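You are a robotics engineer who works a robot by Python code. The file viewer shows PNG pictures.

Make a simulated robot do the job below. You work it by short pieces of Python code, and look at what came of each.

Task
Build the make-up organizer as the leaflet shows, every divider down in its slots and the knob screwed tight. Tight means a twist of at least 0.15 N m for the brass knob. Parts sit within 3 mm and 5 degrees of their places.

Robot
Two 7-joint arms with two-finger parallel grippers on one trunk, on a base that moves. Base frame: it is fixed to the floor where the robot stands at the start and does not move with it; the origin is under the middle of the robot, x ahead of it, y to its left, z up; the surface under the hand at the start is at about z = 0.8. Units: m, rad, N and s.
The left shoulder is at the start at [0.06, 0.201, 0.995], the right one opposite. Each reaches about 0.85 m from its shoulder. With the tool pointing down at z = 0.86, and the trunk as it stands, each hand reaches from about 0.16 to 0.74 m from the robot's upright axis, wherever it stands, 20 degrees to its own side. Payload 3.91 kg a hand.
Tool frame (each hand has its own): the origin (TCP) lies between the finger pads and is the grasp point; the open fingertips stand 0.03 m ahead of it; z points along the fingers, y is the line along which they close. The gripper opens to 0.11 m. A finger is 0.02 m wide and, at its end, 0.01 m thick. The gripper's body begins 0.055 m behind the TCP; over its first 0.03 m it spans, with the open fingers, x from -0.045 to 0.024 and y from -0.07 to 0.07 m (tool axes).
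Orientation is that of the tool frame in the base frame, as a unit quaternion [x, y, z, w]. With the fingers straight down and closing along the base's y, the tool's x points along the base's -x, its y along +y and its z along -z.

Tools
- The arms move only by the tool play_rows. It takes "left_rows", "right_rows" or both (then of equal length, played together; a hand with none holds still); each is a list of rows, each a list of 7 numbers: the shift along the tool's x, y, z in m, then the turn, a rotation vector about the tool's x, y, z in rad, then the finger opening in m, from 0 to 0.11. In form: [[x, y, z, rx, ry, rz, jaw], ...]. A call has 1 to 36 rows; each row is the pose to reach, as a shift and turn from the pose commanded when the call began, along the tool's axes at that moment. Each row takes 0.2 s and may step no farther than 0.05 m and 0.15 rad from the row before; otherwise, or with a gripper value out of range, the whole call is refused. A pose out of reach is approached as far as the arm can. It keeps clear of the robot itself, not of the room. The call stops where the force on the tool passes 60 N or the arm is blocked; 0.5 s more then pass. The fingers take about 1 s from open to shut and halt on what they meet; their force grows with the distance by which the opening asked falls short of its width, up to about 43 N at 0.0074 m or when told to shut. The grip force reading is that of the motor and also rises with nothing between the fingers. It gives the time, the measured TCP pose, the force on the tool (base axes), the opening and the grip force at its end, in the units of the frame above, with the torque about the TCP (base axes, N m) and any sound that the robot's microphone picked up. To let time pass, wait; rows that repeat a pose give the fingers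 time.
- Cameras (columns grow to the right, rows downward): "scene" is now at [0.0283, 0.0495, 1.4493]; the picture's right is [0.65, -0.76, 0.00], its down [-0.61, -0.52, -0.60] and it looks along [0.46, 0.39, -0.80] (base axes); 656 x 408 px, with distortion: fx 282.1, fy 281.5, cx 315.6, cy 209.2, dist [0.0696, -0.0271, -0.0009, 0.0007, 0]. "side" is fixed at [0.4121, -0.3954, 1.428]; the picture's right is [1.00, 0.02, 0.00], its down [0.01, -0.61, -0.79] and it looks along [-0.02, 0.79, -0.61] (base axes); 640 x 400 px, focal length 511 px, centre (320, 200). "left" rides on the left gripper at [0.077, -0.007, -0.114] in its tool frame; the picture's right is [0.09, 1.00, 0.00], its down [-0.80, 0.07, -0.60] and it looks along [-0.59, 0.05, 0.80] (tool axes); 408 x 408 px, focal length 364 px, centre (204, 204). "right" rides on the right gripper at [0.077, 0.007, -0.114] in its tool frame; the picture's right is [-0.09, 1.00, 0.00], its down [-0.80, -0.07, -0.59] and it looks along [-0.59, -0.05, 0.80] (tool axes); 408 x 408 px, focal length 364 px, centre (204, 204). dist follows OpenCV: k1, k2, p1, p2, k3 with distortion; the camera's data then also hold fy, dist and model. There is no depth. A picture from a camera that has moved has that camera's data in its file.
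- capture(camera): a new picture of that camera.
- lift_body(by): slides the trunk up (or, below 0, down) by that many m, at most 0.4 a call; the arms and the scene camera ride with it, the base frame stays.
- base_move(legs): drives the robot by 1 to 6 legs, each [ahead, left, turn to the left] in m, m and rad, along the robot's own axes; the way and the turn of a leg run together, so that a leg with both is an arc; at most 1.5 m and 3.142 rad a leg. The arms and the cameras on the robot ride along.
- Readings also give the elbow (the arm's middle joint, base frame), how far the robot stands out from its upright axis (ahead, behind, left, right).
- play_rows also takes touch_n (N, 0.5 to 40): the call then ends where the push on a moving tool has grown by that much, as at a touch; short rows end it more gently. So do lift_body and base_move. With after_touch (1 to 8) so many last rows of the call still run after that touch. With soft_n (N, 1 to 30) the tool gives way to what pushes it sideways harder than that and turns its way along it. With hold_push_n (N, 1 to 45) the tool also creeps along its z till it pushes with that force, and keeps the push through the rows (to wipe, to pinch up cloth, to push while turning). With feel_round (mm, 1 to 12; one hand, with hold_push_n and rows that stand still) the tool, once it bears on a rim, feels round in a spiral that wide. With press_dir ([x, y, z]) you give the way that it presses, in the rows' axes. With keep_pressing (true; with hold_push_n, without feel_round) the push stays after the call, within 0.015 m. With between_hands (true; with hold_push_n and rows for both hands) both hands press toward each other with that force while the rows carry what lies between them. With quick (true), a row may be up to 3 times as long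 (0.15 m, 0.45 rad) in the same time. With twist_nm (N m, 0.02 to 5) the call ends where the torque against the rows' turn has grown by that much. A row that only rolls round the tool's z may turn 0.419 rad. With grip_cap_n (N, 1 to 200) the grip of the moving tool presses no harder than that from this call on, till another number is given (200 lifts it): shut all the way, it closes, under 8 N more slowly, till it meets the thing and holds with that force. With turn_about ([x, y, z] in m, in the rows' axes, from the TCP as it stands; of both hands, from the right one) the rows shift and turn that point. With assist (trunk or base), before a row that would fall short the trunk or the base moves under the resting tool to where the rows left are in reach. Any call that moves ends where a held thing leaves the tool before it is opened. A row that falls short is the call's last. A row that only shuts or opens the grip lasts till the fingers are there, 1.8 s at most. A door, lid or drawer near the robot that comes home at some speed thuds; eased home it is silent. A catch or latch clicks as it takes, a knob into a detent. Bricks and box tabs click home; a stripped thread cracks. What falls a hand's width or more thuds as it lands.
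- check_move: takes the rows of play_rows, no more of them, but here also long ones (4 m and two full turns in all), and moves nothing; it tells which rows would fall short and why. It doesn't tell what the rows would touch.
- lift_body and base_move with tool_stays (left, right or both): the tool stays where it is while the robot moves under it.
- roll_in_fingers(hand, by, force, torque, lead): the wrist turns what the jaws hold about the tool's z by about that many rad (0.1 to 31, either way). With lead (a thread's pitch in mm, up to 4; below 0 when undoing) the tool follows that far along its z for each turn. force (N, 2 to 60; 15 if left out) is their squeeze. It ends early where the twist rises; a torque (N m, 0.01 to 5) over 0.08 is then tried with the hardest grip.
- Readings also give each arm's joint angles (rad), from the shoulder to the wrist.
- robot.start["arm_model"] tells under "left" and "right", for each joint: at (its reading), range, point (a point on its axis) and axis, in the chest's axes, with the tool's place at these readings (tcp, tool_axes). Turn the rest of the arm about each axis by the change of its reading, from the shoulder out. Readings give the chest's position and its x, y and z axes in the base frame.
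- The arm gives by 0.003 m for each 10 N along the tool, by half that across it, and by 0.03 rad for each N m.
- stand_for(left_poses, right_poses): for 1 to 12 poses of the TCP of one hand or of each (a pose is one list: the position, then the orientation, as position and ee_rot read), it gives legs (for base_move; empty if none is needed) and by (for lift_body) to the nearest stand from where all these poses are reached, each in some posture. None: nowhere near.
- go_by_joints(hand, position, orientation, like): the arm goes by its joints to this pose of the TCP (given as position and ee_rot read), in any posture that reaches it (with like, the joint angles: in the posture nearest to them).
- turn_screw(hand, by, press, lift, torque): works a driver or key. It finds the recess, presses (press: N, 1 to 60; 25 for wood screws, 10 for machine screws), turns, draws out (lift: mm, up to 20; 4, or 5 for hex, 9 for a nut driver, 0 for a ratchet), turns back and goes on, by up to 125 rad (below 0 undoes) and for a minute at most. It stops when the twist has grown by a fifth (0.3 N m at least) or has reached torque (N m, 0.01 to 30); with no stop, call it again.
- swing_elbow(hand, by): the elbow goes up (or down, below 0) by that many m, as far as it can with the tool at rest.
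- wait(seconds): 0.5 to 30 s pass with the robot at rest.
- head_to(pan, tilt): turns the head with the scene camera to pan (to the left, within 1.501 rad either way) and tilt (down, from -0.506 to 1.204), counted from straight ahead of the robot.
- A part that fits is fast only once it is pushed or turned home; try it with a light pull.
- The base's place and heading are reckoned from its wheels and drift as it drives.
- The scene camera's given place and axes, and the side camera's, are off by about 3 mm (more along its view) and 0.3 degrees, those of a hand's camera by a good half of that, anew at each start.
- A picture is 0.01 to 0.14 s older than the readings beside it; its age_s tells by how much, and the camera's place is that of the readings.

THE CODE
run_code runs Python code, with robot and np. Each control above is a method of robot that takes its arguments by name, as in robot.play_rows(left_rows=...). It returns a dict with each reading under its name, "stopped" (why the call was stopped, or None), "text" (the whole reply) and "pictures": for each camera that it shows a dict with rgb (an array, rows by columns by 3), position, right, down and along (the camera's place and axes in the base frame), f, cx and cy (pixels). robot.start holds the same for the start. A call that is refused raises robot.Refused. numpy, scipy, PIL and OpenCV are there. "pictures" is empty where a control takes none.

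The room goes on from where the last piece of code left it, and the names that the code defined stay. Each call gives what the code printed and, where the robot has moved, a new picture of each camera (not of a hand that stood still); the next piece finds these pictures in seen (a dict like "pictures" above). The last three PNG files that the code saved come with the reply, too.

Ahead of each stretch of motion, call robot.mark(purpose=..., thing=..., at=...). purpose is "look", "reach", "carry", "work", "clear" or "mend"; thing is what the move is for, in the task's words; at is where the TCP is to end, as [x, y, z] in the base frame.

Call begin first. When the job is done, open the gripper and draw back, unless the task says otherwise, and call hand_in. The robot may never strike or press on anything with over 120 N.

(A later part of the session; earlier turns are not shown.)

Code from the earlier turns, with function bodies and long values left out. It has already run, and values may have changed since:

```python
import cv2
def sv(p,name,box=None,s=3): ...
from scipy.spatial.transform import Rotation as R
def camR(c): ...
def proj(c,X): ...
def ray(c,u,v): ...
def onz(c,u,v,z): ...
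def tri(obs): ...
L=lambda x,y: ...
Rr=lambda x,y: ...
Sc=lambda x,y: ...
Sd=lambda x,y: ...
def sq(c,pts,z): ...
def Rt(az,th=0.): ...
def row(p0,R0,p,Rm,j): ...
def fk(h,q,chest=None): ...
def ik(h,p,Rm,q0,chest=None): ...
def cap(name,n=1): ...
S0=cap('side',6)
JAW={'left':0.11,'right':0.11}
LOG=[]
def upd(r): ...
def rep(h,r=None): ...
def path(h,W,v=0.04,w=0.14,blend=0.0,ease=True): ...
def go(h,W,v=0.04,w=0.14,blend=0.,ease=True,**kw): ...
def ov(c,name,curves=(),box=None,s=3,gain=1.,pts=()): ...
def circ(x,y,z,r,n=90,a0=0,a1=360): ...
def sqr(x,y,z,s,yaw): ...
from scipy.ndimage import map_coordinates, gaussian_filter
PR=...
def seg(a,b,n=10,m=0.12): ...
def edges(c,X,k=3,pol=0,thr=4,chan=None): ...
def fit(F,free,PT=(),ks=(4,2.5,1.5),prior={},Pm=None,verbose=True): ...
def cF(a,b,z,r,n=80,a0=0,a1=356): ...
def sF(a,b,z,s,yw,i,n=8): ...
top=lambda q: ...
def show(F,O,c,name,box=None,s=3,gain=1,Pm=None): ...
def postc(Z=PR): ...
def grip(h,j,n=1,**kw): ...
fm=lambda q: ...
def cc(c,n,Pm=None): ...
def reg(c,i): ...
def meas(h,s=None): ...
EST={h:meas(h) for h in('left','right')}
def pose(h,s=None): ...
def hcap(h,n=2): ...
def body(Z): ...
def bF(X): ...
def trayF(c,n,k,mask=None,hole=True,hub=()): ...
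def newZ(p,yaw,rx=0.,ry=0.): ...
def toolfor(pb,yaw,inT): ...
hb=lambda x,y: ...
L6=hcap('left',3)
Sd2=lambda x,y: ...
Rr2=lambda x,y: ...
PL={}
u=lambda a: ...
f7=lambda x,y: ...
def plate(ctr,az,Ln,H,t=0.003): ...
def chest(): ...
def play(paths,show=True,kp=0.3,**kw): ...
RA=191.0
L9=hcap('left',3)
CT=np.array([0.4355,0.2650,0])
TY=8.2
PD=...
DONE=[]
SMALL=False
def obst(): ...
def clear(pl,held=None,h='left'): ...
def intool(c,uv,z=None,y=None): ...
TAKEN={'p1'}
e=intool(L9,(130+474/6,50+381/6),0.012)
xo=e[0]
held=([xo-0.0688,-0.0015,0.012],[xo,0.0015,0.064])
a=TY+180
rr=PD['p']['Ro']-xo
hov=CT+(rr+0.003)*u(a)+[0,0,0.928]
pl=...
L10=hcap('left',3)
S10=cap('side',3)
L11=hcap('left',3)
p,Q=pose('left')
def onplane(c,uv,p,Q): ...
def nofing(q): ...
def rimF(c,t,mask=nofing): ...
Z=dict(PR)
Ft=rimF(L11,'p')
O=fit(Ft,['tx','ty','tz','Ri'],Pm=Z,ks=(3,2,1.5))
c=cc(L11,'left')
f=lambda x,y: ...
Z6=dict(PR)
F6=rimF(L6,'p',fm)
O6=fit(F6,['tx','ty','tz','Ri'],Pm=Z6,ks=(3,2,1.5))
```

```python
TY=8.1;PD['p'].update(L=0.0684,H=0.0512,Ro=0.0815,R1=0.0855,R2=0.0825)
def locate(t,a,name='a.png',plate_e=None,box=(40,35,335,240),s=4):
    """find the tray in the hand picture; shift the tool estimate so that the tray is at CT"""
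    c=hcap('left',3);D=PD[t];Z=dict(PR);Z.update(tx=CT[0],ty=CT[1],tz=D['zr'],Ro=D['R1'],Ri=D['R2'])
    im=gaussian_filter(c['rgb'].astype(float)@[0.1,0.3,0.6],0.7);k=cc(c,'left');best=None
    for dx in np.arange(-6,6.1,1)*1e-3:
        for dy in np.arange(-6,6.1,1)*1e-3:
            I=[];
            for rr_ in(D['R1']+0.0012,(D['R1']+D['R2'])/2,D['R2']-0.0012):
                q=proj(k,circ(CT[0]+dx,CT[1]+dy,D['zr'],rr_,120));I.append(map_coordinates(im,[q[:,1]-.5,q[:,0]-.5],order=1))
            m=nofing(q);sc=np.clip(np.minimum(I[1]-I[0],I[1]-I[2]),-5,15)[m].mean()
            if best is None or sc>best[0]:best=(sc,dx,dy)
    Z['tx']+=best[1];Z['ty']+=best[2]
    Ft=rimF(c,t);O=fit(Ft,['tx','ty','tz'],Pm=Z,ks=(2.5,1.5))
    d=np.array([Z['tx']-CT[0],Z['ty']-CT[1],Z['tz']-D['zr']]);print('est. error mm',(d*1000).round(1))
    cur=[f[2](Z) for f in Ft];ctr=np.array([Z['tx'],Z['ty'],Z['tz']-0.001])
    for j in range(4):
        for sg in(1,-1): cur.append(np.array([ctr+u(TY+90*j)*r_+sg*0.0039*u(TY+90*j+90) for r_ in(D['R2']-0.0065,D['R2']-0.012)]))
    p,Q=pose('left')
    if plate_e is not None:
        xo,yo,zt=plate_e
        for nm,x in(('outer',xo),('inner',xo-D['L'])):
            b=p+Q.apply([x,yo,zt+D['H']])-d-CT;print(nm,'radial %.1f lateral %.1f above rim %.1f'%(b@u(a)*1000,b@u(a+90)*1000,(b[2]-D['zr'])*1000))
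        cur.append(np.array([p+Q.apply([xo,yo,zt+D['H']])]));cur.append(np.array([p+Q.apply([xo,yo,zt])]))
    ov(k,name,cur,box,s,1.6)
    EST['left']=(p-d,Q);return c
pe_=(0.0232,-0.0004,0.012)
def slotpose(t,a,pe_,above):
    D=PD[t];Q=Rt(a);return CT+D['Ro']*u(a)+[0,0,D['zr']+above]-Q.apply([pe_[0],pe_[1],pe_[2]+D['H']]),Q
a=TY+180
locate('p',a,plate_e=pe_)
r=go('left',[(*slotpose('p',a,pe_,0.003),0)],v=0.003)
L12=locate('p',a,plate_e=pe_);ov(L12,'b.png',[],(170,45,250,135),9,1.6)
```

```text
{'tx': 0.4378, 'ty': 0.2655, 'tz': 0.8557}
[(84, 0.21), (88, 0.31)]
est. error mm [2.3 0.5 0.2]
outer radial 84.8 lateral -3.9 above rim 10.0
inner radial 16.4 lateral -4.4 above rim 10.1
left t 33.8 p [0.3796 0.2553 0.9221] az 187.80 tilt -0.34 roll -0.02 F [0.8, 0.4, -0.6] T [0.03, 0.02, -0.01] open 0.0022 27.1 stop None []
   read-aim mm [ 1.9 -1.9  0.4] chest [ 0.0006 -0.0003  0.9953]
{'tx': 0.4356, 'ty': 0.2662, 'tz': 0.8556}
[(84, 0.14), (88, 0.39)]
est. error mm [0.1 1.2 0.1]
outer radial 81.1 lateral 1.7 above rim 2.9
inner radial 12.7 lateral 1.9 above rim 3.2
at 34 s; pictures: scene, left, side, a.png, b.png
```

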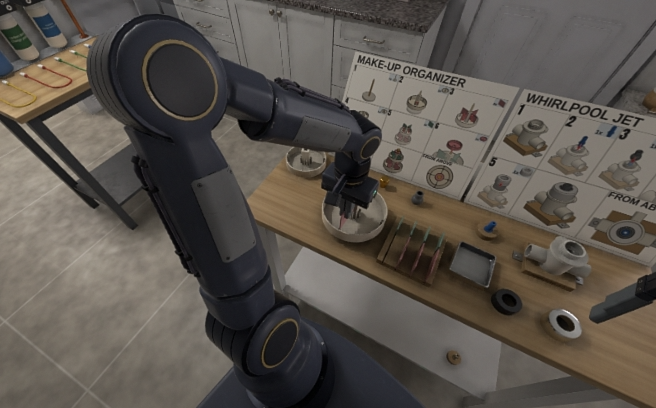

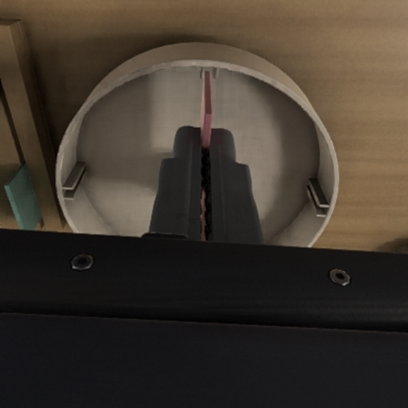

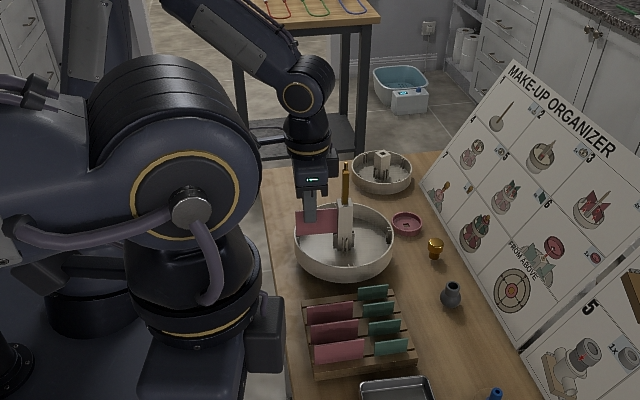

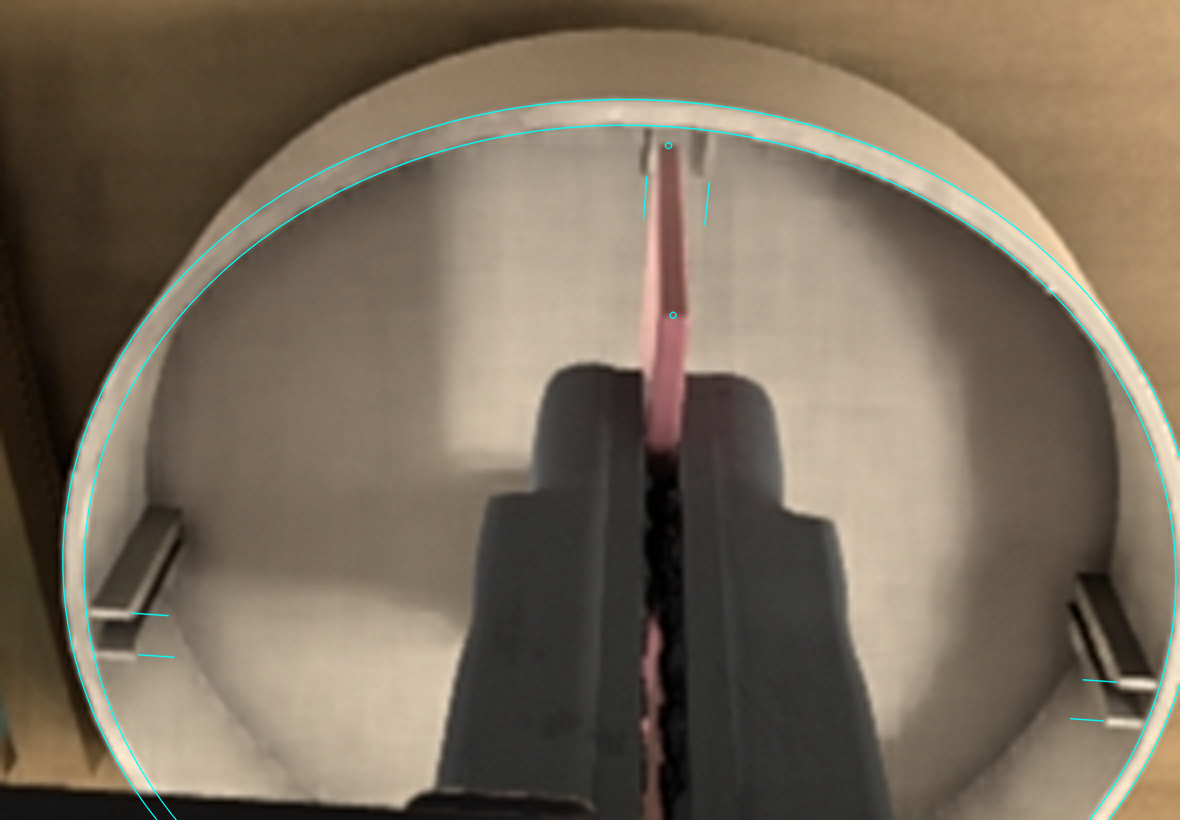

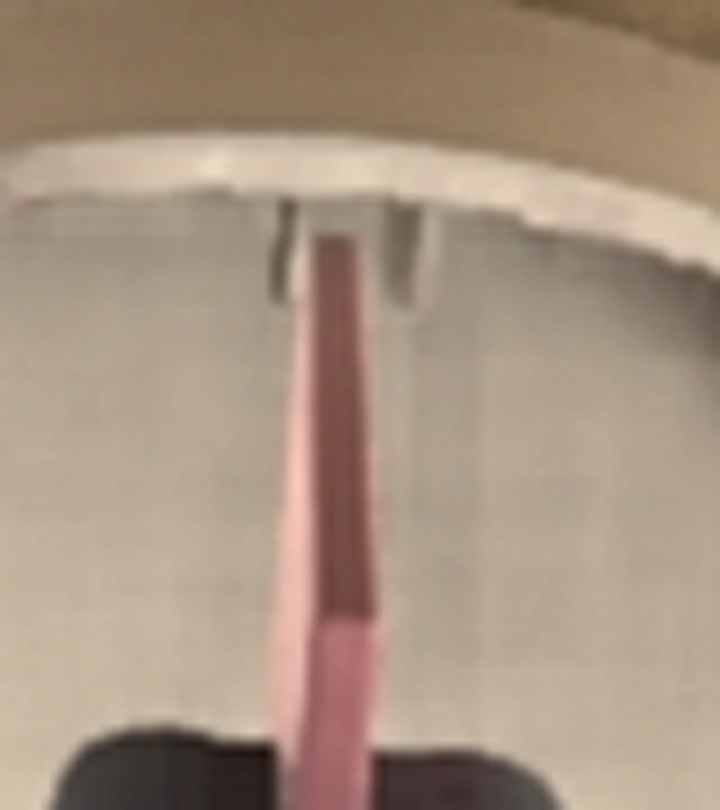

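```python
p,Q=pose('left');pt,Qt=slotpose('p',a,pe_,0.001)
d=(pt-p)*[0.6,0.6,1];print(d)
r=go('left',[(p+d,Qt,0),(p+d+[0,0,-0.037],Qt,0)],v=0.003,ease=False,touch_n=4)
L13=locate('p',a,plate_e=pe_,box=(0,0,408,240),s=3);S13=cap('side',2);ov(S13,'b.png',[],(280,170,400,290),8,1.3)
```

```text
[-0.0002  0.001  -0.002 ]
left t 37.2 p [0.3792 0.2544 0.8875] az 188.15 tilt -0.00 roll 0.00 F [0.7, -0.3, 1.0] T [-0.05, -0.02, 0.01] open 0.0022 26.5 stop stopped in row 14 (left hand): the force on the tool changed by as much as was asked; the commanded pose now lies on the row's line, as far along as the tool got []
   read-aim mm [ 1.2 -2.1  4.9] chest [ 0.0007 -0.0003  0.9952]
{'tx': 0.4372, 'ty': 0.2632, 'tz': 0.8558}
[(65, 0.12), (62, 0.36)]
est. error mm [ 1.7 -1.8  0.3]
outer radial 81.9 lateral 1.0 above rim -31.5
inner radial 13.5 lateral 0.9 above rim -31.5
at 37 s; pictures: scene, left, side, a.png, b.png
```

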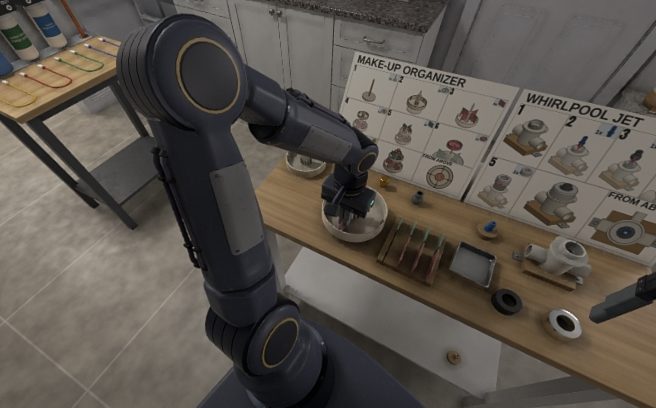

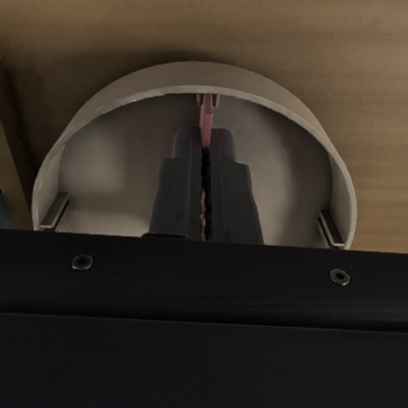

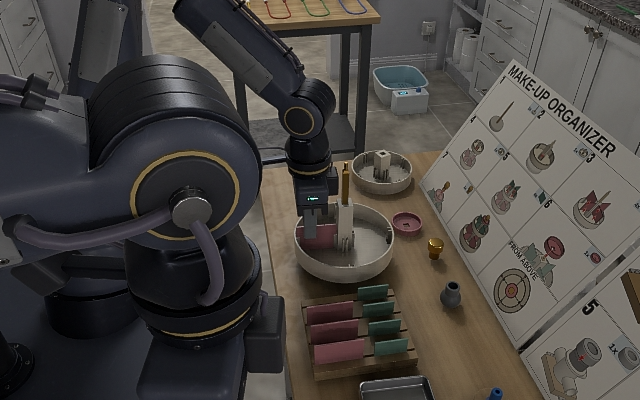

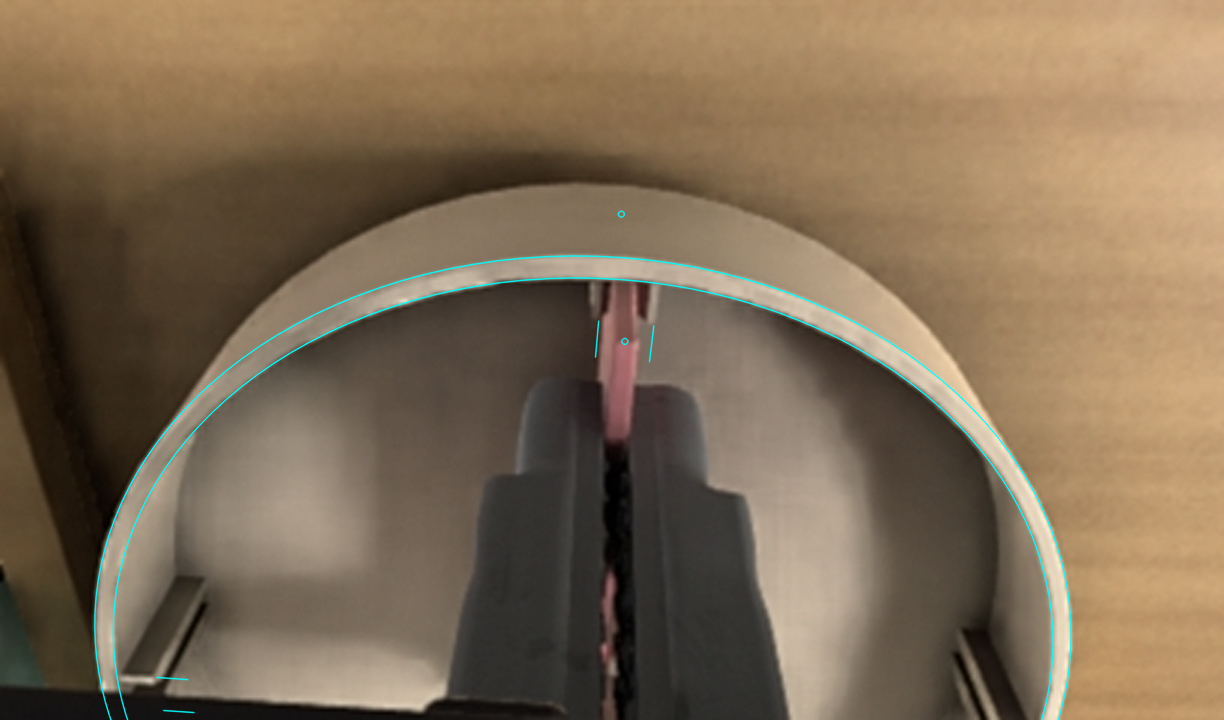

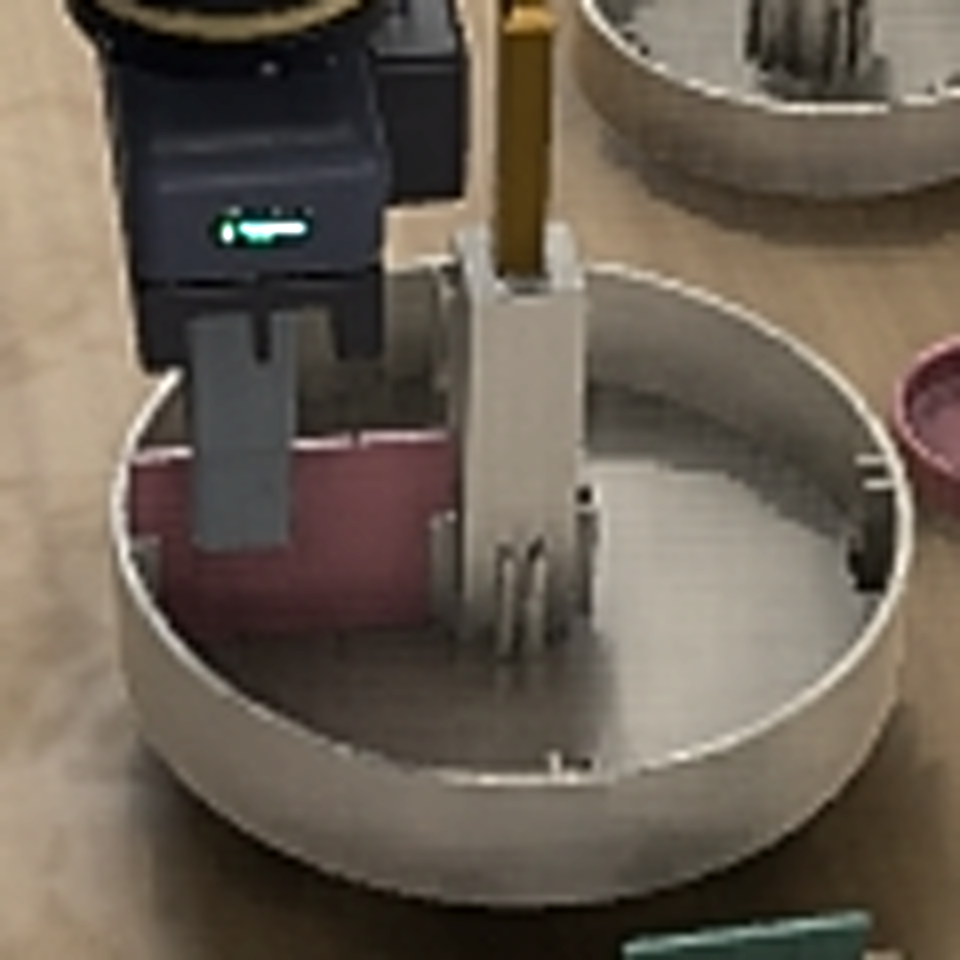

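```python
Z6['zf']=0.823
Ff=[(L6,'left',lambda Z:circ(Z['tx'],Z['ty'],Z['zf'],Z['Ri'],160,0,358),0,fm)];fit(Ff,['zf'],Pm=Z6)
assert abs(Z6['zf']-0.824)<0.002
PD['p']['zf']=0.8237;DONE.append(('p',TY+180))
def pinkmask(im,t):
    im=im.astype(float);r_,g_,b_=im[...,0],im[...,1],im[...,2]
    return ((r_+b_-2*g_)/(r_+g_+b_+10)) if t=='p' else ((g_-r_)/(r_+g_+b_+10)*1.5+0.04)
GX={'p':0.0125,'g':0.002}
def next_pick(k,az,via=[],v=0.03):
    p,Q=pose('left')
    robot.mark(purpose='clear',thing='divider',at=list(p+[0,0,0.035]))
    grip('left',0.022)
    g=PL[k]+GX[k[0]]*u(az)+[0,0,0.012]
    pl=path('left',[(p+[0,0,0.04]+Q.apply([0.004,0,0]),None,0.022)]+via+[(g+[0,0,0.05],Rt(az),0.022),(g+[0,0,0.015],Rt(az),0.022),(g+[0,0,0.004],Rt(az),0.022),(g+[0,0,0.001],Rt(az),0.022),(g,Rt(az),0.022)],v=v,blend=2)
    assert clear(pl)>1.5
    robot.mark(purpose='reach',thing=('pink' if k[0]=='p' else 'green')+' divider',at=list(g))
    r=play({'left':pl});c=hcap('left',3);p,Q=pose('left')
    ov(cc(c,'left'),'a.png',[p+Q.apply([[PD[k[0]]['L']/2-GX[k[0]],y,0.012] for y in(-0.004,0.004)]),p+Q.apply([[0.02,-0.0002,0.012],[-0.03,-0.0002,0.012]])],(160,50,250,230),6,1.8);return c
PL['p2']=np.array([0.4142,0.1003,0.857]);PL['p3']=np.array([0.4208,0.067,0.857]);PL['p4']=np.array([0.4274,0.0337,0.857])
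L14=next_pick('p2',RA,[((0.378,0.17,0.93),Rt(RA),0.022)])
```

```text
{'zf': 0.8234}
[(87, 0.11)]
left t 38.0 p [0.3788 0.2559 0.8864] az 188.15 tilt 0.12 roll -0.11 F [-0.3, -0.2, 0.2] T [0.03, 0.04, 0.03] open 0.0219 0.1 stop None []
11 rows [(3.8, ('wrist', 'post')), (8.7, ('f1', 'p@188')), (8.8, ('body', 'post')), (8.9, ('f2', 'p3')), (11.0, ('f1', 'p2')), (11.0, ('f2', 'p2')), (11.6, ('f2', 'p@188'))]
left t 40.8 p [0.4023 0.0982 0.8701] az 190.78 tilt 0.10 roll 0.12 F [-0.2, -0.8, -0.9] T [0.0, 0.01, 0.0] open 0.0219 0.1 stop None []
   read-aim mm [0.2 0.6 1.1] chest [ 0.0009 -0.0007  0.9953]
at 41 s; pictures: scene, left, side, a.png
```

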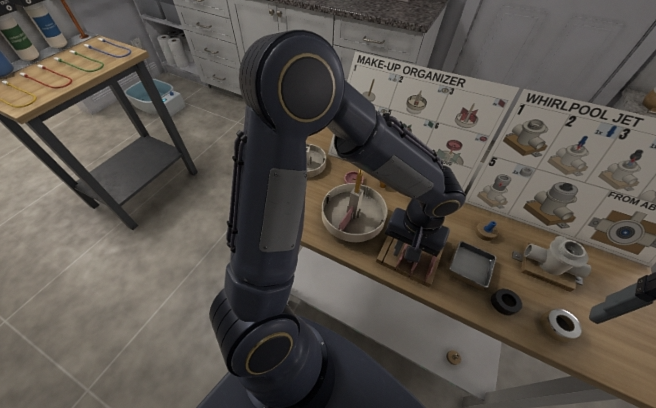

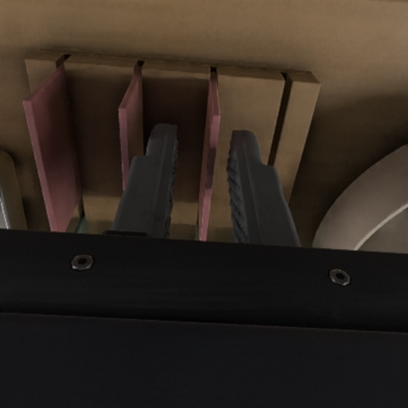

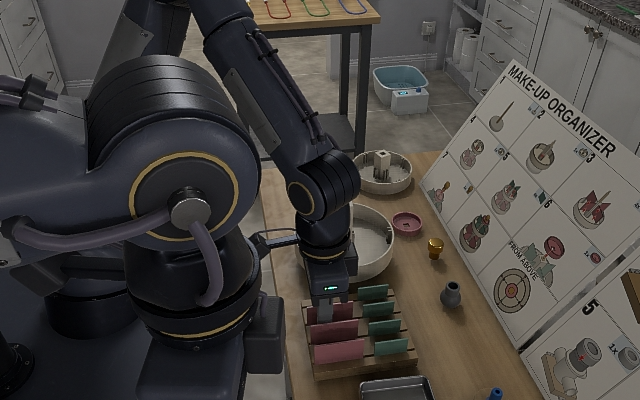

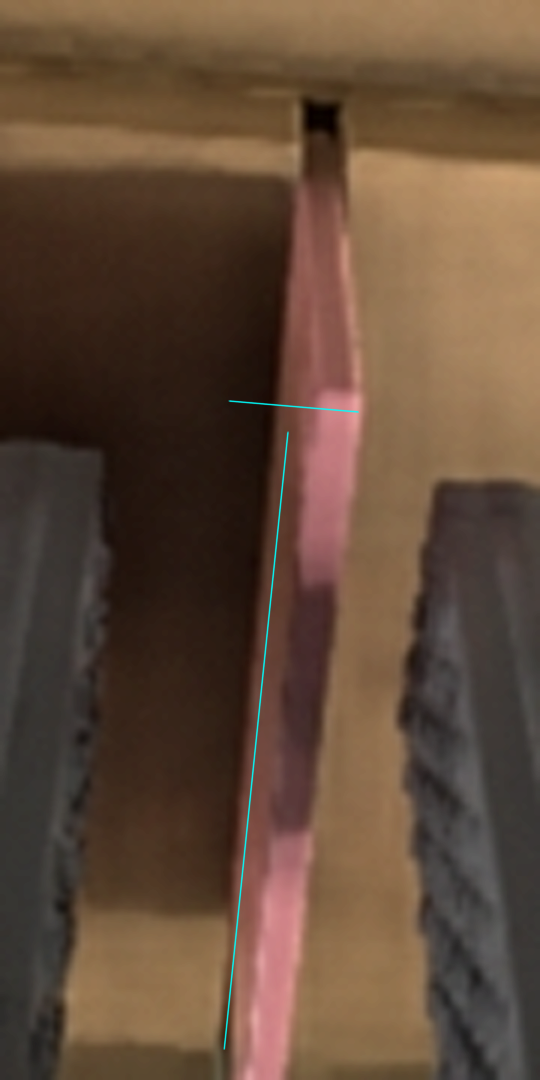

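```python
def shift(a,b,box):
    A=a['rgb'][box[1]:box[3],box[0]:box[2]].astype(np.float32).mean(2);B=b['rgb'][box[1]:box[3],box[0]:box[2]].astype(np.float32).mean(2)
    W=np.eye(2,3,dtype=np.float32);cv2.findTransformECC(A,B,W,cv2.MOTION_TRANSLATION,(3,100,1e-5),None,3);return W[:,2]
print('rack shift px',shift(S0,seen['side'],(360,340,425,380)))
e=intool(L14,(160+340/6,50+391/6),0.012);print(e,intool(L14,(160+272/6,50+1050/6),0.012))
def take(k,dy,dx=0.):
    p,Q=pose('left')
    if abs(dy)>0.0004 or dx: play({'left':[(p+Q.apply([dx*s,dy*s,0]),Q,0.022-0.008*s) for s in(0.5,1)]})
    r=grip('left',0.0,grip_cap_n=30);assert 0.001<r['left_opening']<0.005
    TAKEN.add(k);return inhand(k[0])
def inhand(t):
    c=hcap('left',3);p,Q=pose('left');k=cc(c,'left');x0=PD[t]['L']/2-GX[t]
    xs=np.arange(x0+0.007,x0-0.005,-0.00005);q=proj(k,p+Q.apply(np.c_[xs,0*xs-0.0002,0*xs+0.012]))
    im=c['rgb'].astype(float).mean(2);I=np.mean([map_coordinates(im,[q[:,1]-.5,q[:,0]-.5+d],order=3) for d in(-1,0,1)],0)
    g=np.abs(I[20:]-I[:-20]);xo=xs[10:-10][g.argmax()];print('plate outer edge x',round(xo,4),g.max().round(1));return (xo,-0.0004,0.012)
def carry(t,a,pe_,via,v=0.03,above=0.009,out=0.002):
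    D=PD[t];p,Q=pose('left');pt,Qt=slotpose(t,a,pe_,above);pt=pt+out*u(a)
    held=([pe_[0]-D['L'],-0.0015,0.012],[pe_[0],0.0015,0.012+D['H']])
    pl=path('left',via+[(pt+0.004*u(a)+[0,0,0.008],Qt,0),(pt+0.001*u(a)+[0,0,0.003],Qt,0),(pt+[0,0,0.001],Qt,0),(pt,Qt,0)],v=v,blend=2)
    assert clear(pl,held)>1.5
    robot.mark(purpose='carry',thing=('pink' if t=='p' else 'green')+' divider',at=list(slotpose(t,a,pe_,D['zf']-D['zr'])[0]))
    r=play({'left':pl});assert not r['stopped']
    return locate(t,a,plate_e=pe_)
pe_=take('p2',0.0018)
a=TY+270;p,Q=pose('left')
L15=carry('p',a,pe_,[(p+[0,0,0.07],None,0),(CT+0.085*u(a)+[0,0,0.942],Rt(a),0)])
```

```text
rack shift px [-0.5477 -0.4636]
[0.023  0.0027 0.012 ] [-0.0298  0.0034  0.012 ]
left t 41.7 p [0.4025 0.1005 0.87  ] az 190.67 tilt 0.02 roll -0.23 F [0.4, 0.2, -0.2] T [-0.02, 0.01, 0.0] open 0.0141 0.0 stop None []
   read-aim mm [0.7 1.  0.7] chest [ 0.0009 -0.0007  0.9953]
left t 43.4 p [0.4015 0.0997 0.8694] az 190.91 tilt 0.09 roll 0.24 F [1.1, 1.0, 3.1] T [0.02, -0.02, 0.05] open 0.0019 26.5 stop None []
plate outer edge x 0.0234 27.4
17 rows [(3.1, ('held', 'hub')), (9.2, ('held', 'rim')), (10.0, ('body', 'post')), (11.3, ('held', 'post')), (15.5, ('wrist', 'post')), (17.0, ('held', 'g2')), (18.7, ('held', 'p@188'))]
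left t 47.1 p [0.4443 0.2056 0.9295] az 278.35 tilt -0.19 roll 0.31 F [0.1, 0.1, -0.2] T [-0.03, 0.0, 0.01] open 0.0019 26.6 stop None []
   read-aim mm [0.7 0.1 1.6] chest [ 0.0009 -0.0005  0.9955]
{'tx': 0.4362, 'ty': 0.2646, 'tz': 0.8545}
[(89, 0.48), (91, 0.2)]
est. error mm [ 0.7 -0.4 -1. ]
outer radial 82.8 lateral -0.5 above rim 10.6
inner radial 14.4 lateral -0.7 above rim 10.7
at 47 s; pictures: scene, left, side, a.png
```

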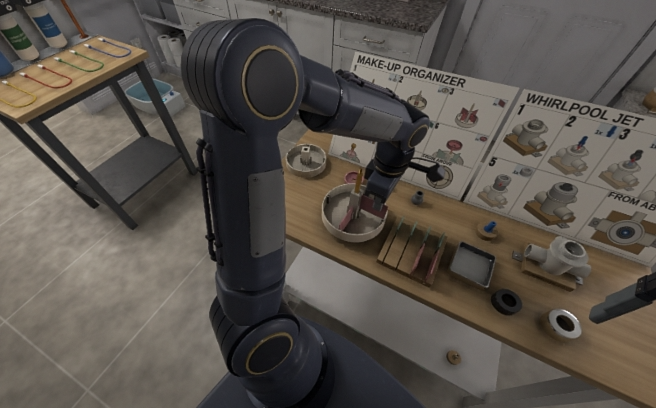

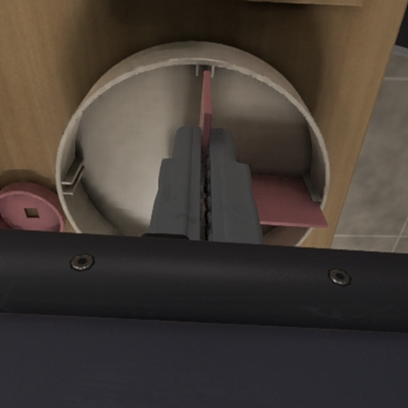

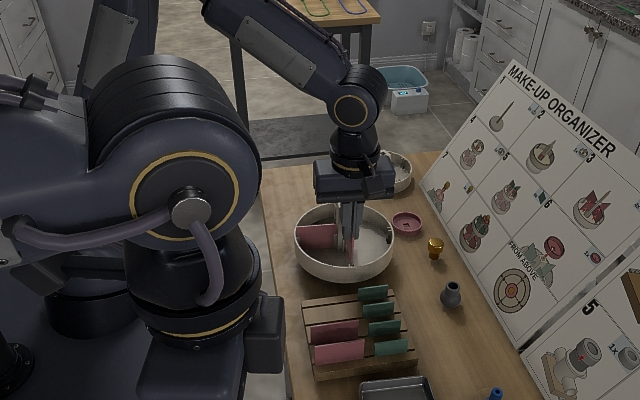

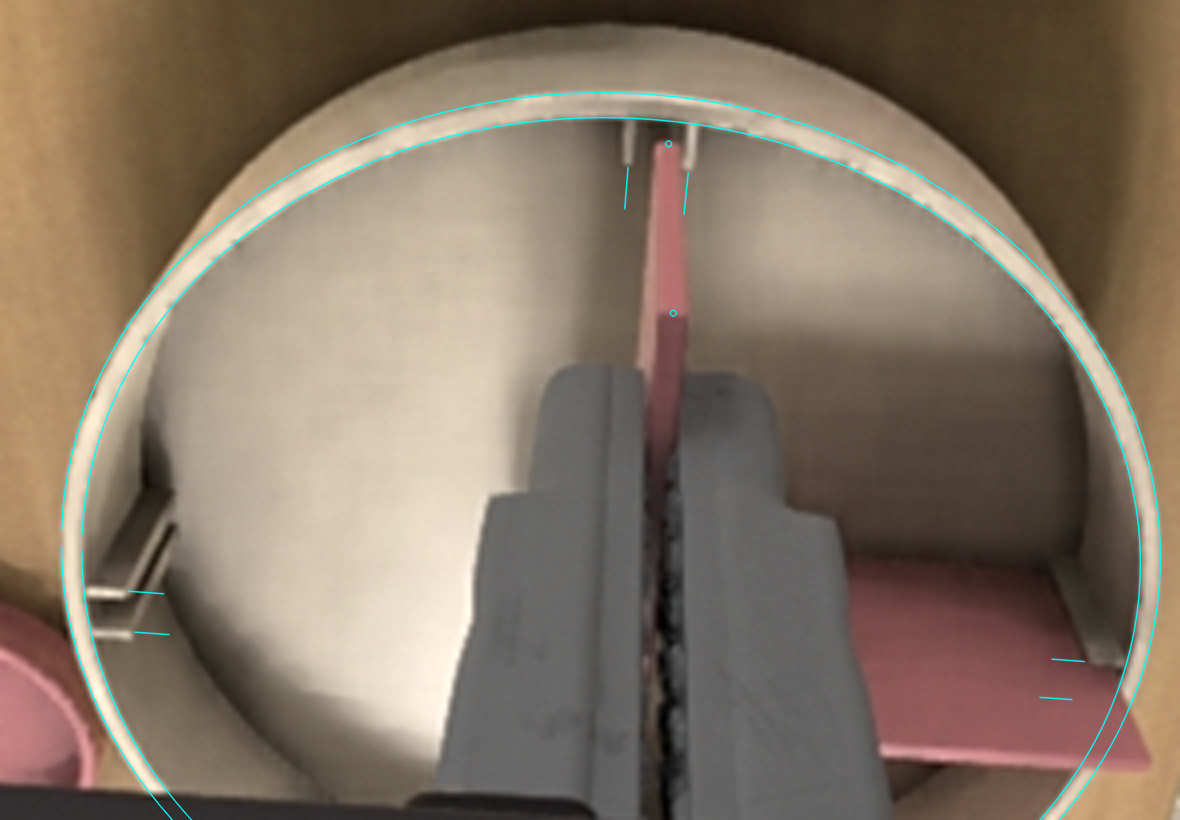

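```python
def insert(t,a,pe_,kr=0.8,kl=0.6,dl=0.,dr=0.):
    D=PD[t];p,Q=pose('left');pt,Qt=slotpose(t,a,pe_,0.002);d=pt-p
    d=u(a)*((d@u(a))*kr+dr)+u(a+90)*((d@u(a+90))*kl+dl)+[0,0,min(d[2],-0.001)]
    e=p+d;e[2]=slotpose(t,a,pe_,D['zf']-D['zr']-0.004)[0][2]
    r=go('left',[(p+d,Qt,0),(e,Qt,0)],v=0.0035,ease=False,touch_n=4)
    c=locate(t,a,plate_e=pe_,box=(0,0,408,240),s=3);S=cap('side',2);ov(S,'b.png',[],(280,130,410,290),6,1.3);return c
L16=insert('p',a,pe_)
```

```text
left t 50.4 p [0.4441 0.2085 0.8882] az 278.27 tilt 0.15 roll 0.17 F [1.0, 0.5, 0.2] T [-0.03, 0.0, 0.0] open 0.0019 26.9 stop stopped in row 14 (left hand): the force on the tool changed by as much as was asked; the commanded pose now lies on the row's line, as far along as the tool got []
   read-aim mm [0.9 1.4 5.4] chest [ 0.0009 -0.0005  0.9954]
{'tx': 0.4355, 'ty': 0.2662, 'tz': 0.8548}
[(66, 0.46), (71, 0.24)]
est. error mm [ 0.   1.2 -0.7]
outer radial 81.9 lateral 0.6 above rim -29.8
inner radial 13.5 lateral 0.4 above rim -30.0
at 50 s; pictures: scene, left, side, a.png, b.png
```

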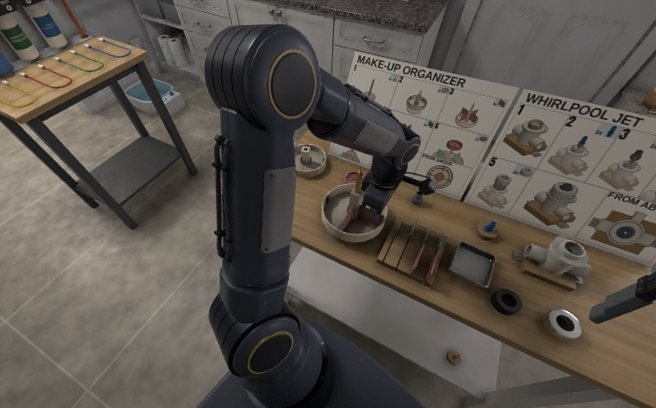

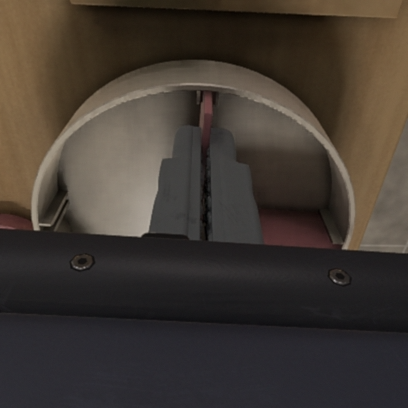

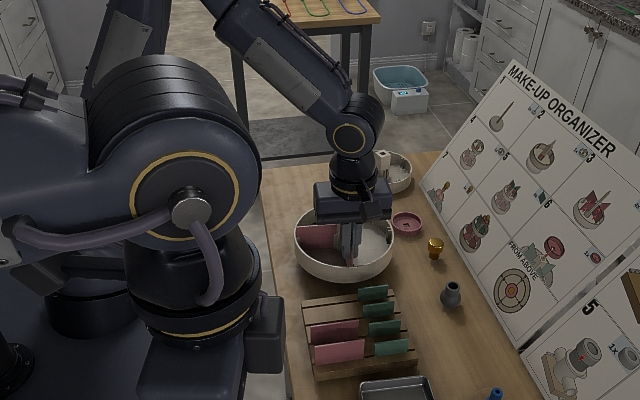

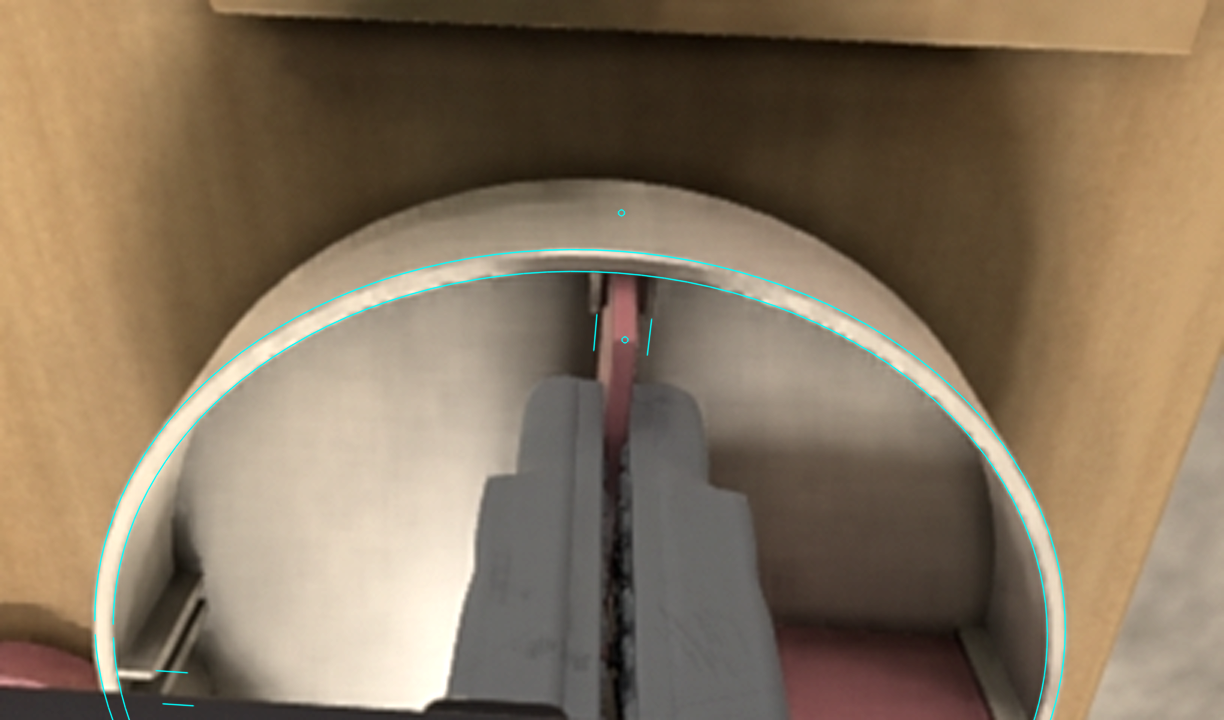

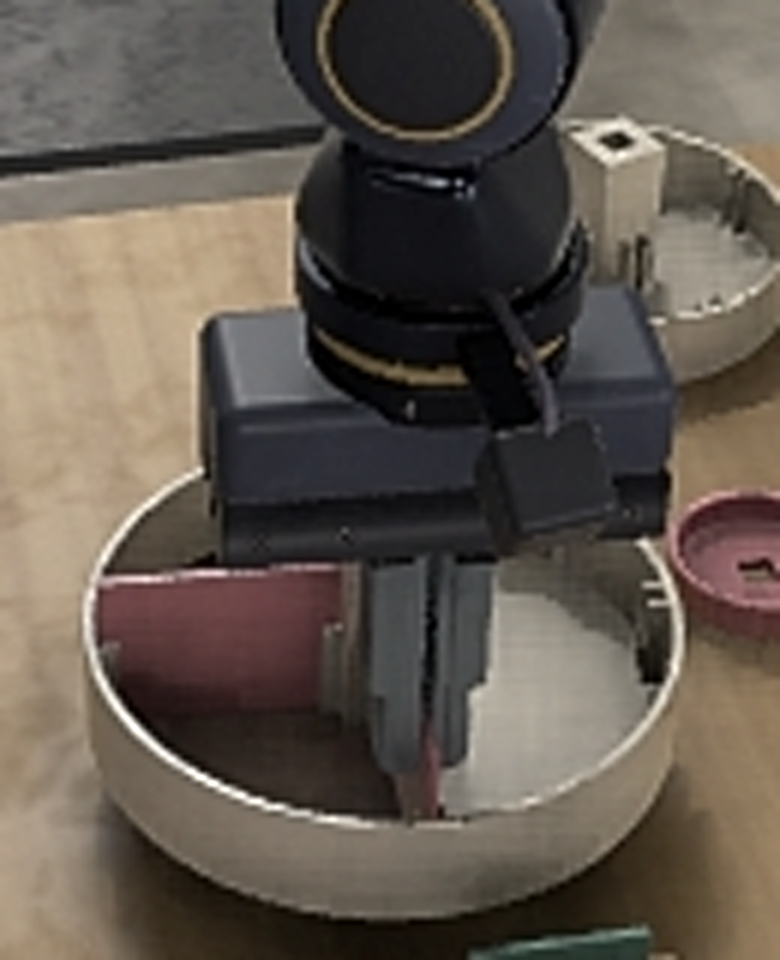

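```python
DONE.append(('p',TY+270))
for k in PL:
    if k not in TAKEN: PL[k]=PL[k]+[-0.0007,0.0008,0]
L17=next_pick('p3',RA,[((0.44,0.17,0.935),Rt(265),0.022)])
```

```text
left t 51.3 p [0.4445 0.2085 0.8878] az 278.27 tilt 0.22 roll 0.26 F [0.3, -0.1, -0.8] T [-0.02, 0.02, 0.02] open 0.022 0.0 stop None []
17 rows [(3.1, ('wrist', 'post')), (8.2, ('body', 'post')), (8.9, ('f2', 'p4')), (10.7, ('f1', 'p@278')), (11.0, ('f1', 'p3')), (11.0, ('f2', 'p3')), (11.0, ('f2', 'p@278'))]
left t 55.2 p [0.4088 0.0657 0.8678] az 190.90 tilt -0.33 roll -0.15 F [0.4, 0.9, 0.1] T [0.0, 0.01, 0.0] open 0.022 0.0 stop None []
   read-aim mm [ 1.   0.5 -1.2] chest [ 0.0009 -0.0007  0.9955]
at 55 s; pictures: scene, left, side, a.png
```

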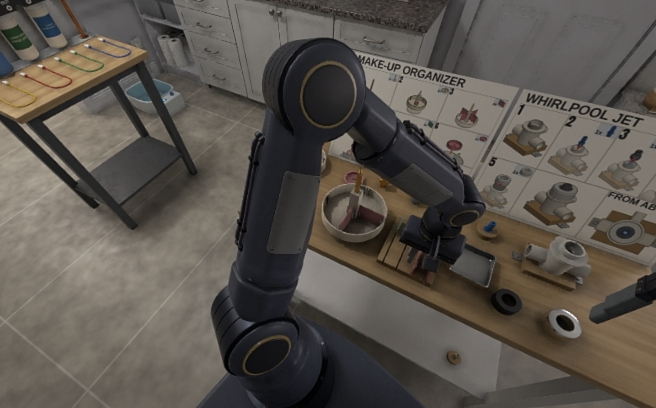

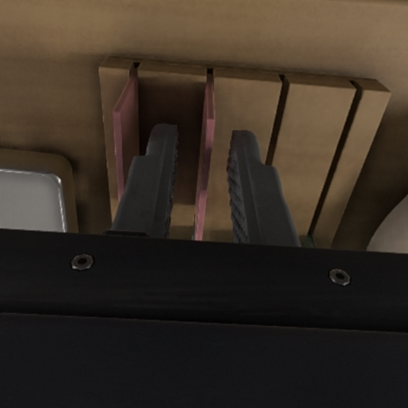

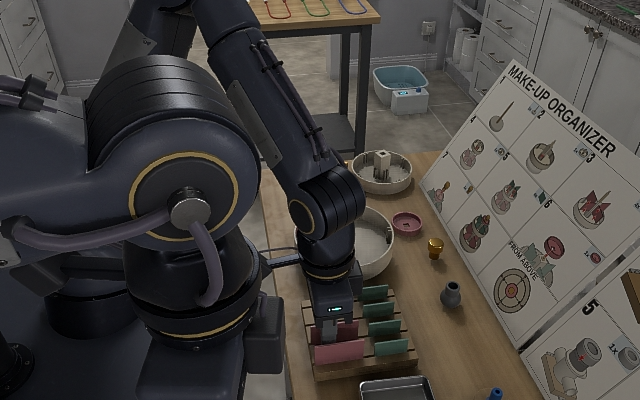

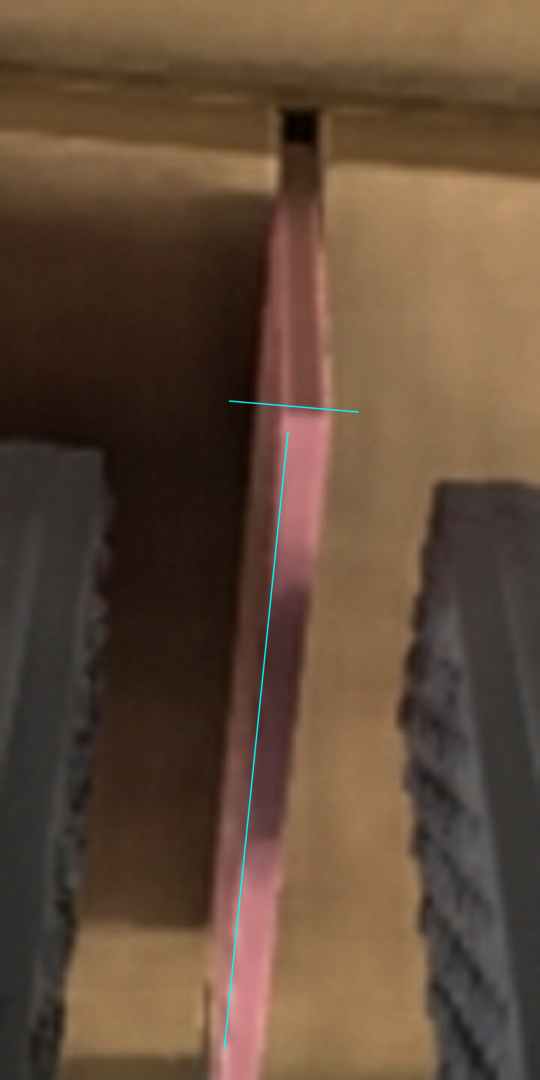

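```python
pe_=take('p3',0.0005);pe_=(pe_[0]+0.0002,pe_[1],0.0115)
a=TY+90;p,Q=pose('left')
via=[(p+[0,0,0.075],None,0)]+[(CT+r_*u(b)+[0,0,z],Rt(az),0) for b,r_,z,az in((215,0.115,0.96,186),(175,0.10,0.962,165),(135,0.095,0.958,130),(104,0.08,0.948,a+4))]
L18=carry('p',a,pe_,via)
```

```text
left t 56.0 p [0.4071 0.0679 0.8666] az 190.90 tilt -0.23 roll -0.02 F [0.1, -0.9, -0.5] T [0.0, 0.03, 0.01] open 0.0138 0.1 stop None []
   read-aim mm [-0.9  2.  -2. ] chest [ 0.0009 -0.0007  0.9955]
left t 57.8 p [0.4076 0.0678 0.8671] az 190.91 tilt -0.11 roll -0.01 F [-0.5, -0.8, 0.8] T [-0.03, -0.08, 0.0] open 0.0022 26.6 stop None []
plate outer edge x 0.0205 23.8
22 rows [(3.1, ('held', 'hub')), (8.7, ('held', 'rim')), (11.5, ('held', 'post')), (12.7, ('body', 'post')), (14.5, ('held', 'g3')), (16.1, ('wrist', 'post')), (19.2, ('held', 'p@188'))]
left t 62.4 p [0.4281 0.3264 0.9286] az 98.03 tilt 0.25 roll -0.06 F [0.5, 0.2, -0.4] T [-0.01, 0.0, -0.02] open 0.0022 26.0 stop None []
   read-aim mm [ 0.5 -2.1  1.2] chest [0.0015 0.0007 0.9949]
{'tx': 0.4358, 'ty': 0.2653, 'tz': 0.8547}
[(80, 0.11), (86, 0.19)]
est. error mm [ 0.3  0.3 -0.8]
outer radial 84.0 lateral -0.4 above rim 10.4
inner radial 15.6 lateral -0.4 above rim 10.2
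at 62 s; pictures: scene, left, side, a.png
```

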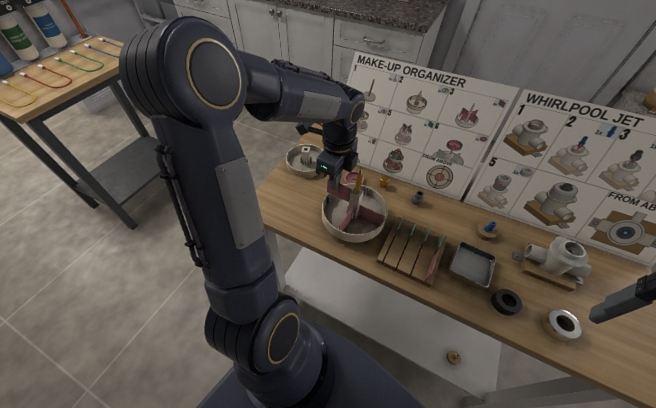

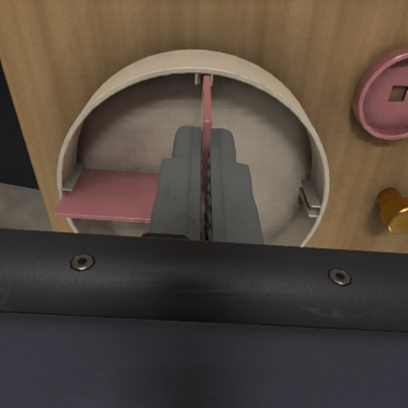

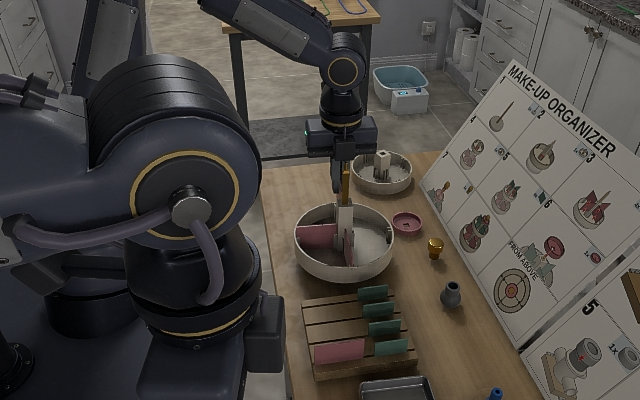

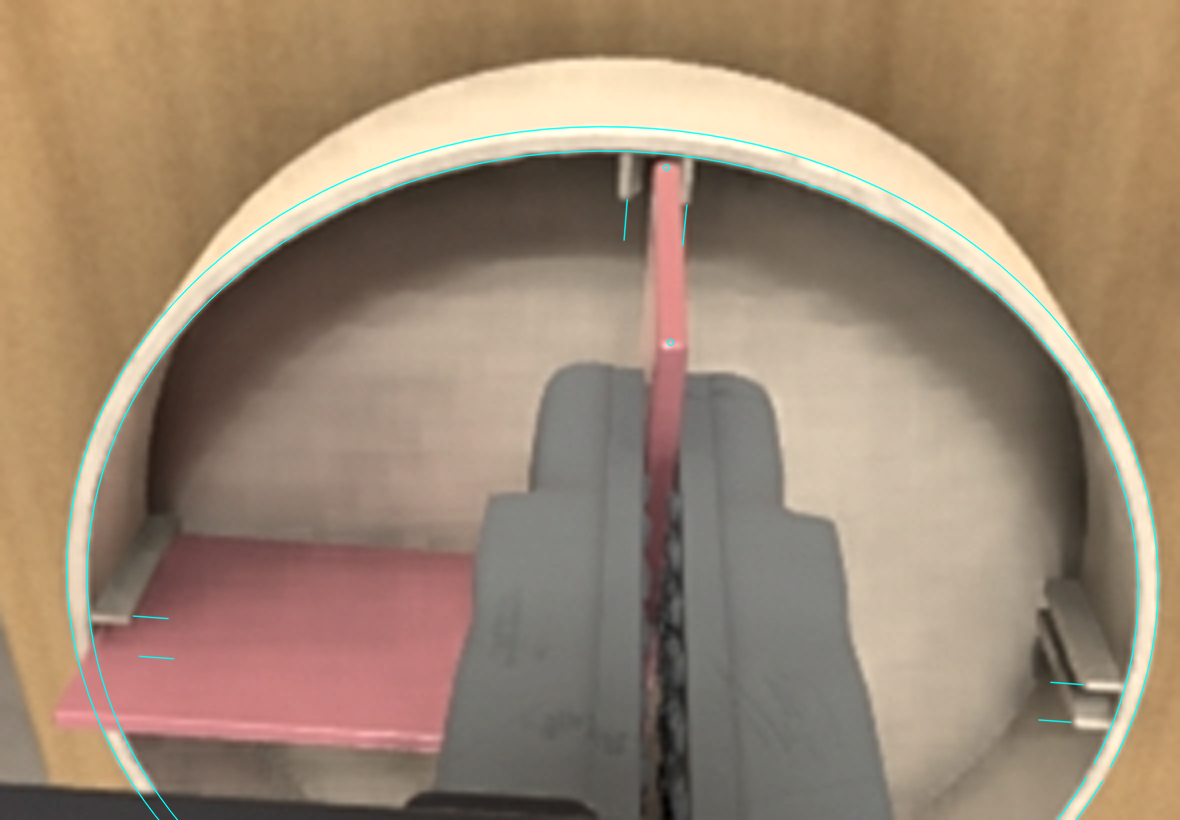

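```python
pe_=(pe_[0]+0.0005,pe_[1],0.011)
L19=insert('p',a,pe_,kr=0.95)
```

```text
left t 64.0 p [0.4277 0.3242 0.9159] az 98.28 tilt 0.25 roll -0.06 F [-0.4, -0.9, 0.0] T [0.01, -0.01, -0.03] open 0.0022 26.3 stop stopped in row 6 (left hand): the force on the tool changed by as much as was asked; the commanded pose now lies on the row's line, as far along as the tool got []
   read-aim mm [ 0.1 -0.7 34. ] chest [0.0015 0.0007 0.9949]
{'tx': 0.4362, 'ty': 0.2644, 'tz': 0.8549}
[(78, 0.1), (80, 0.23)]
est. error mm [ 0.7 -0.6 -0.6]
outer radial 81.9 lateral 0.6 above rim -1.1
inner radial 13.5 lateral 0.3 above rim -1.4
at 64 s; pictures: scene, left, side, a.png, b.png
```

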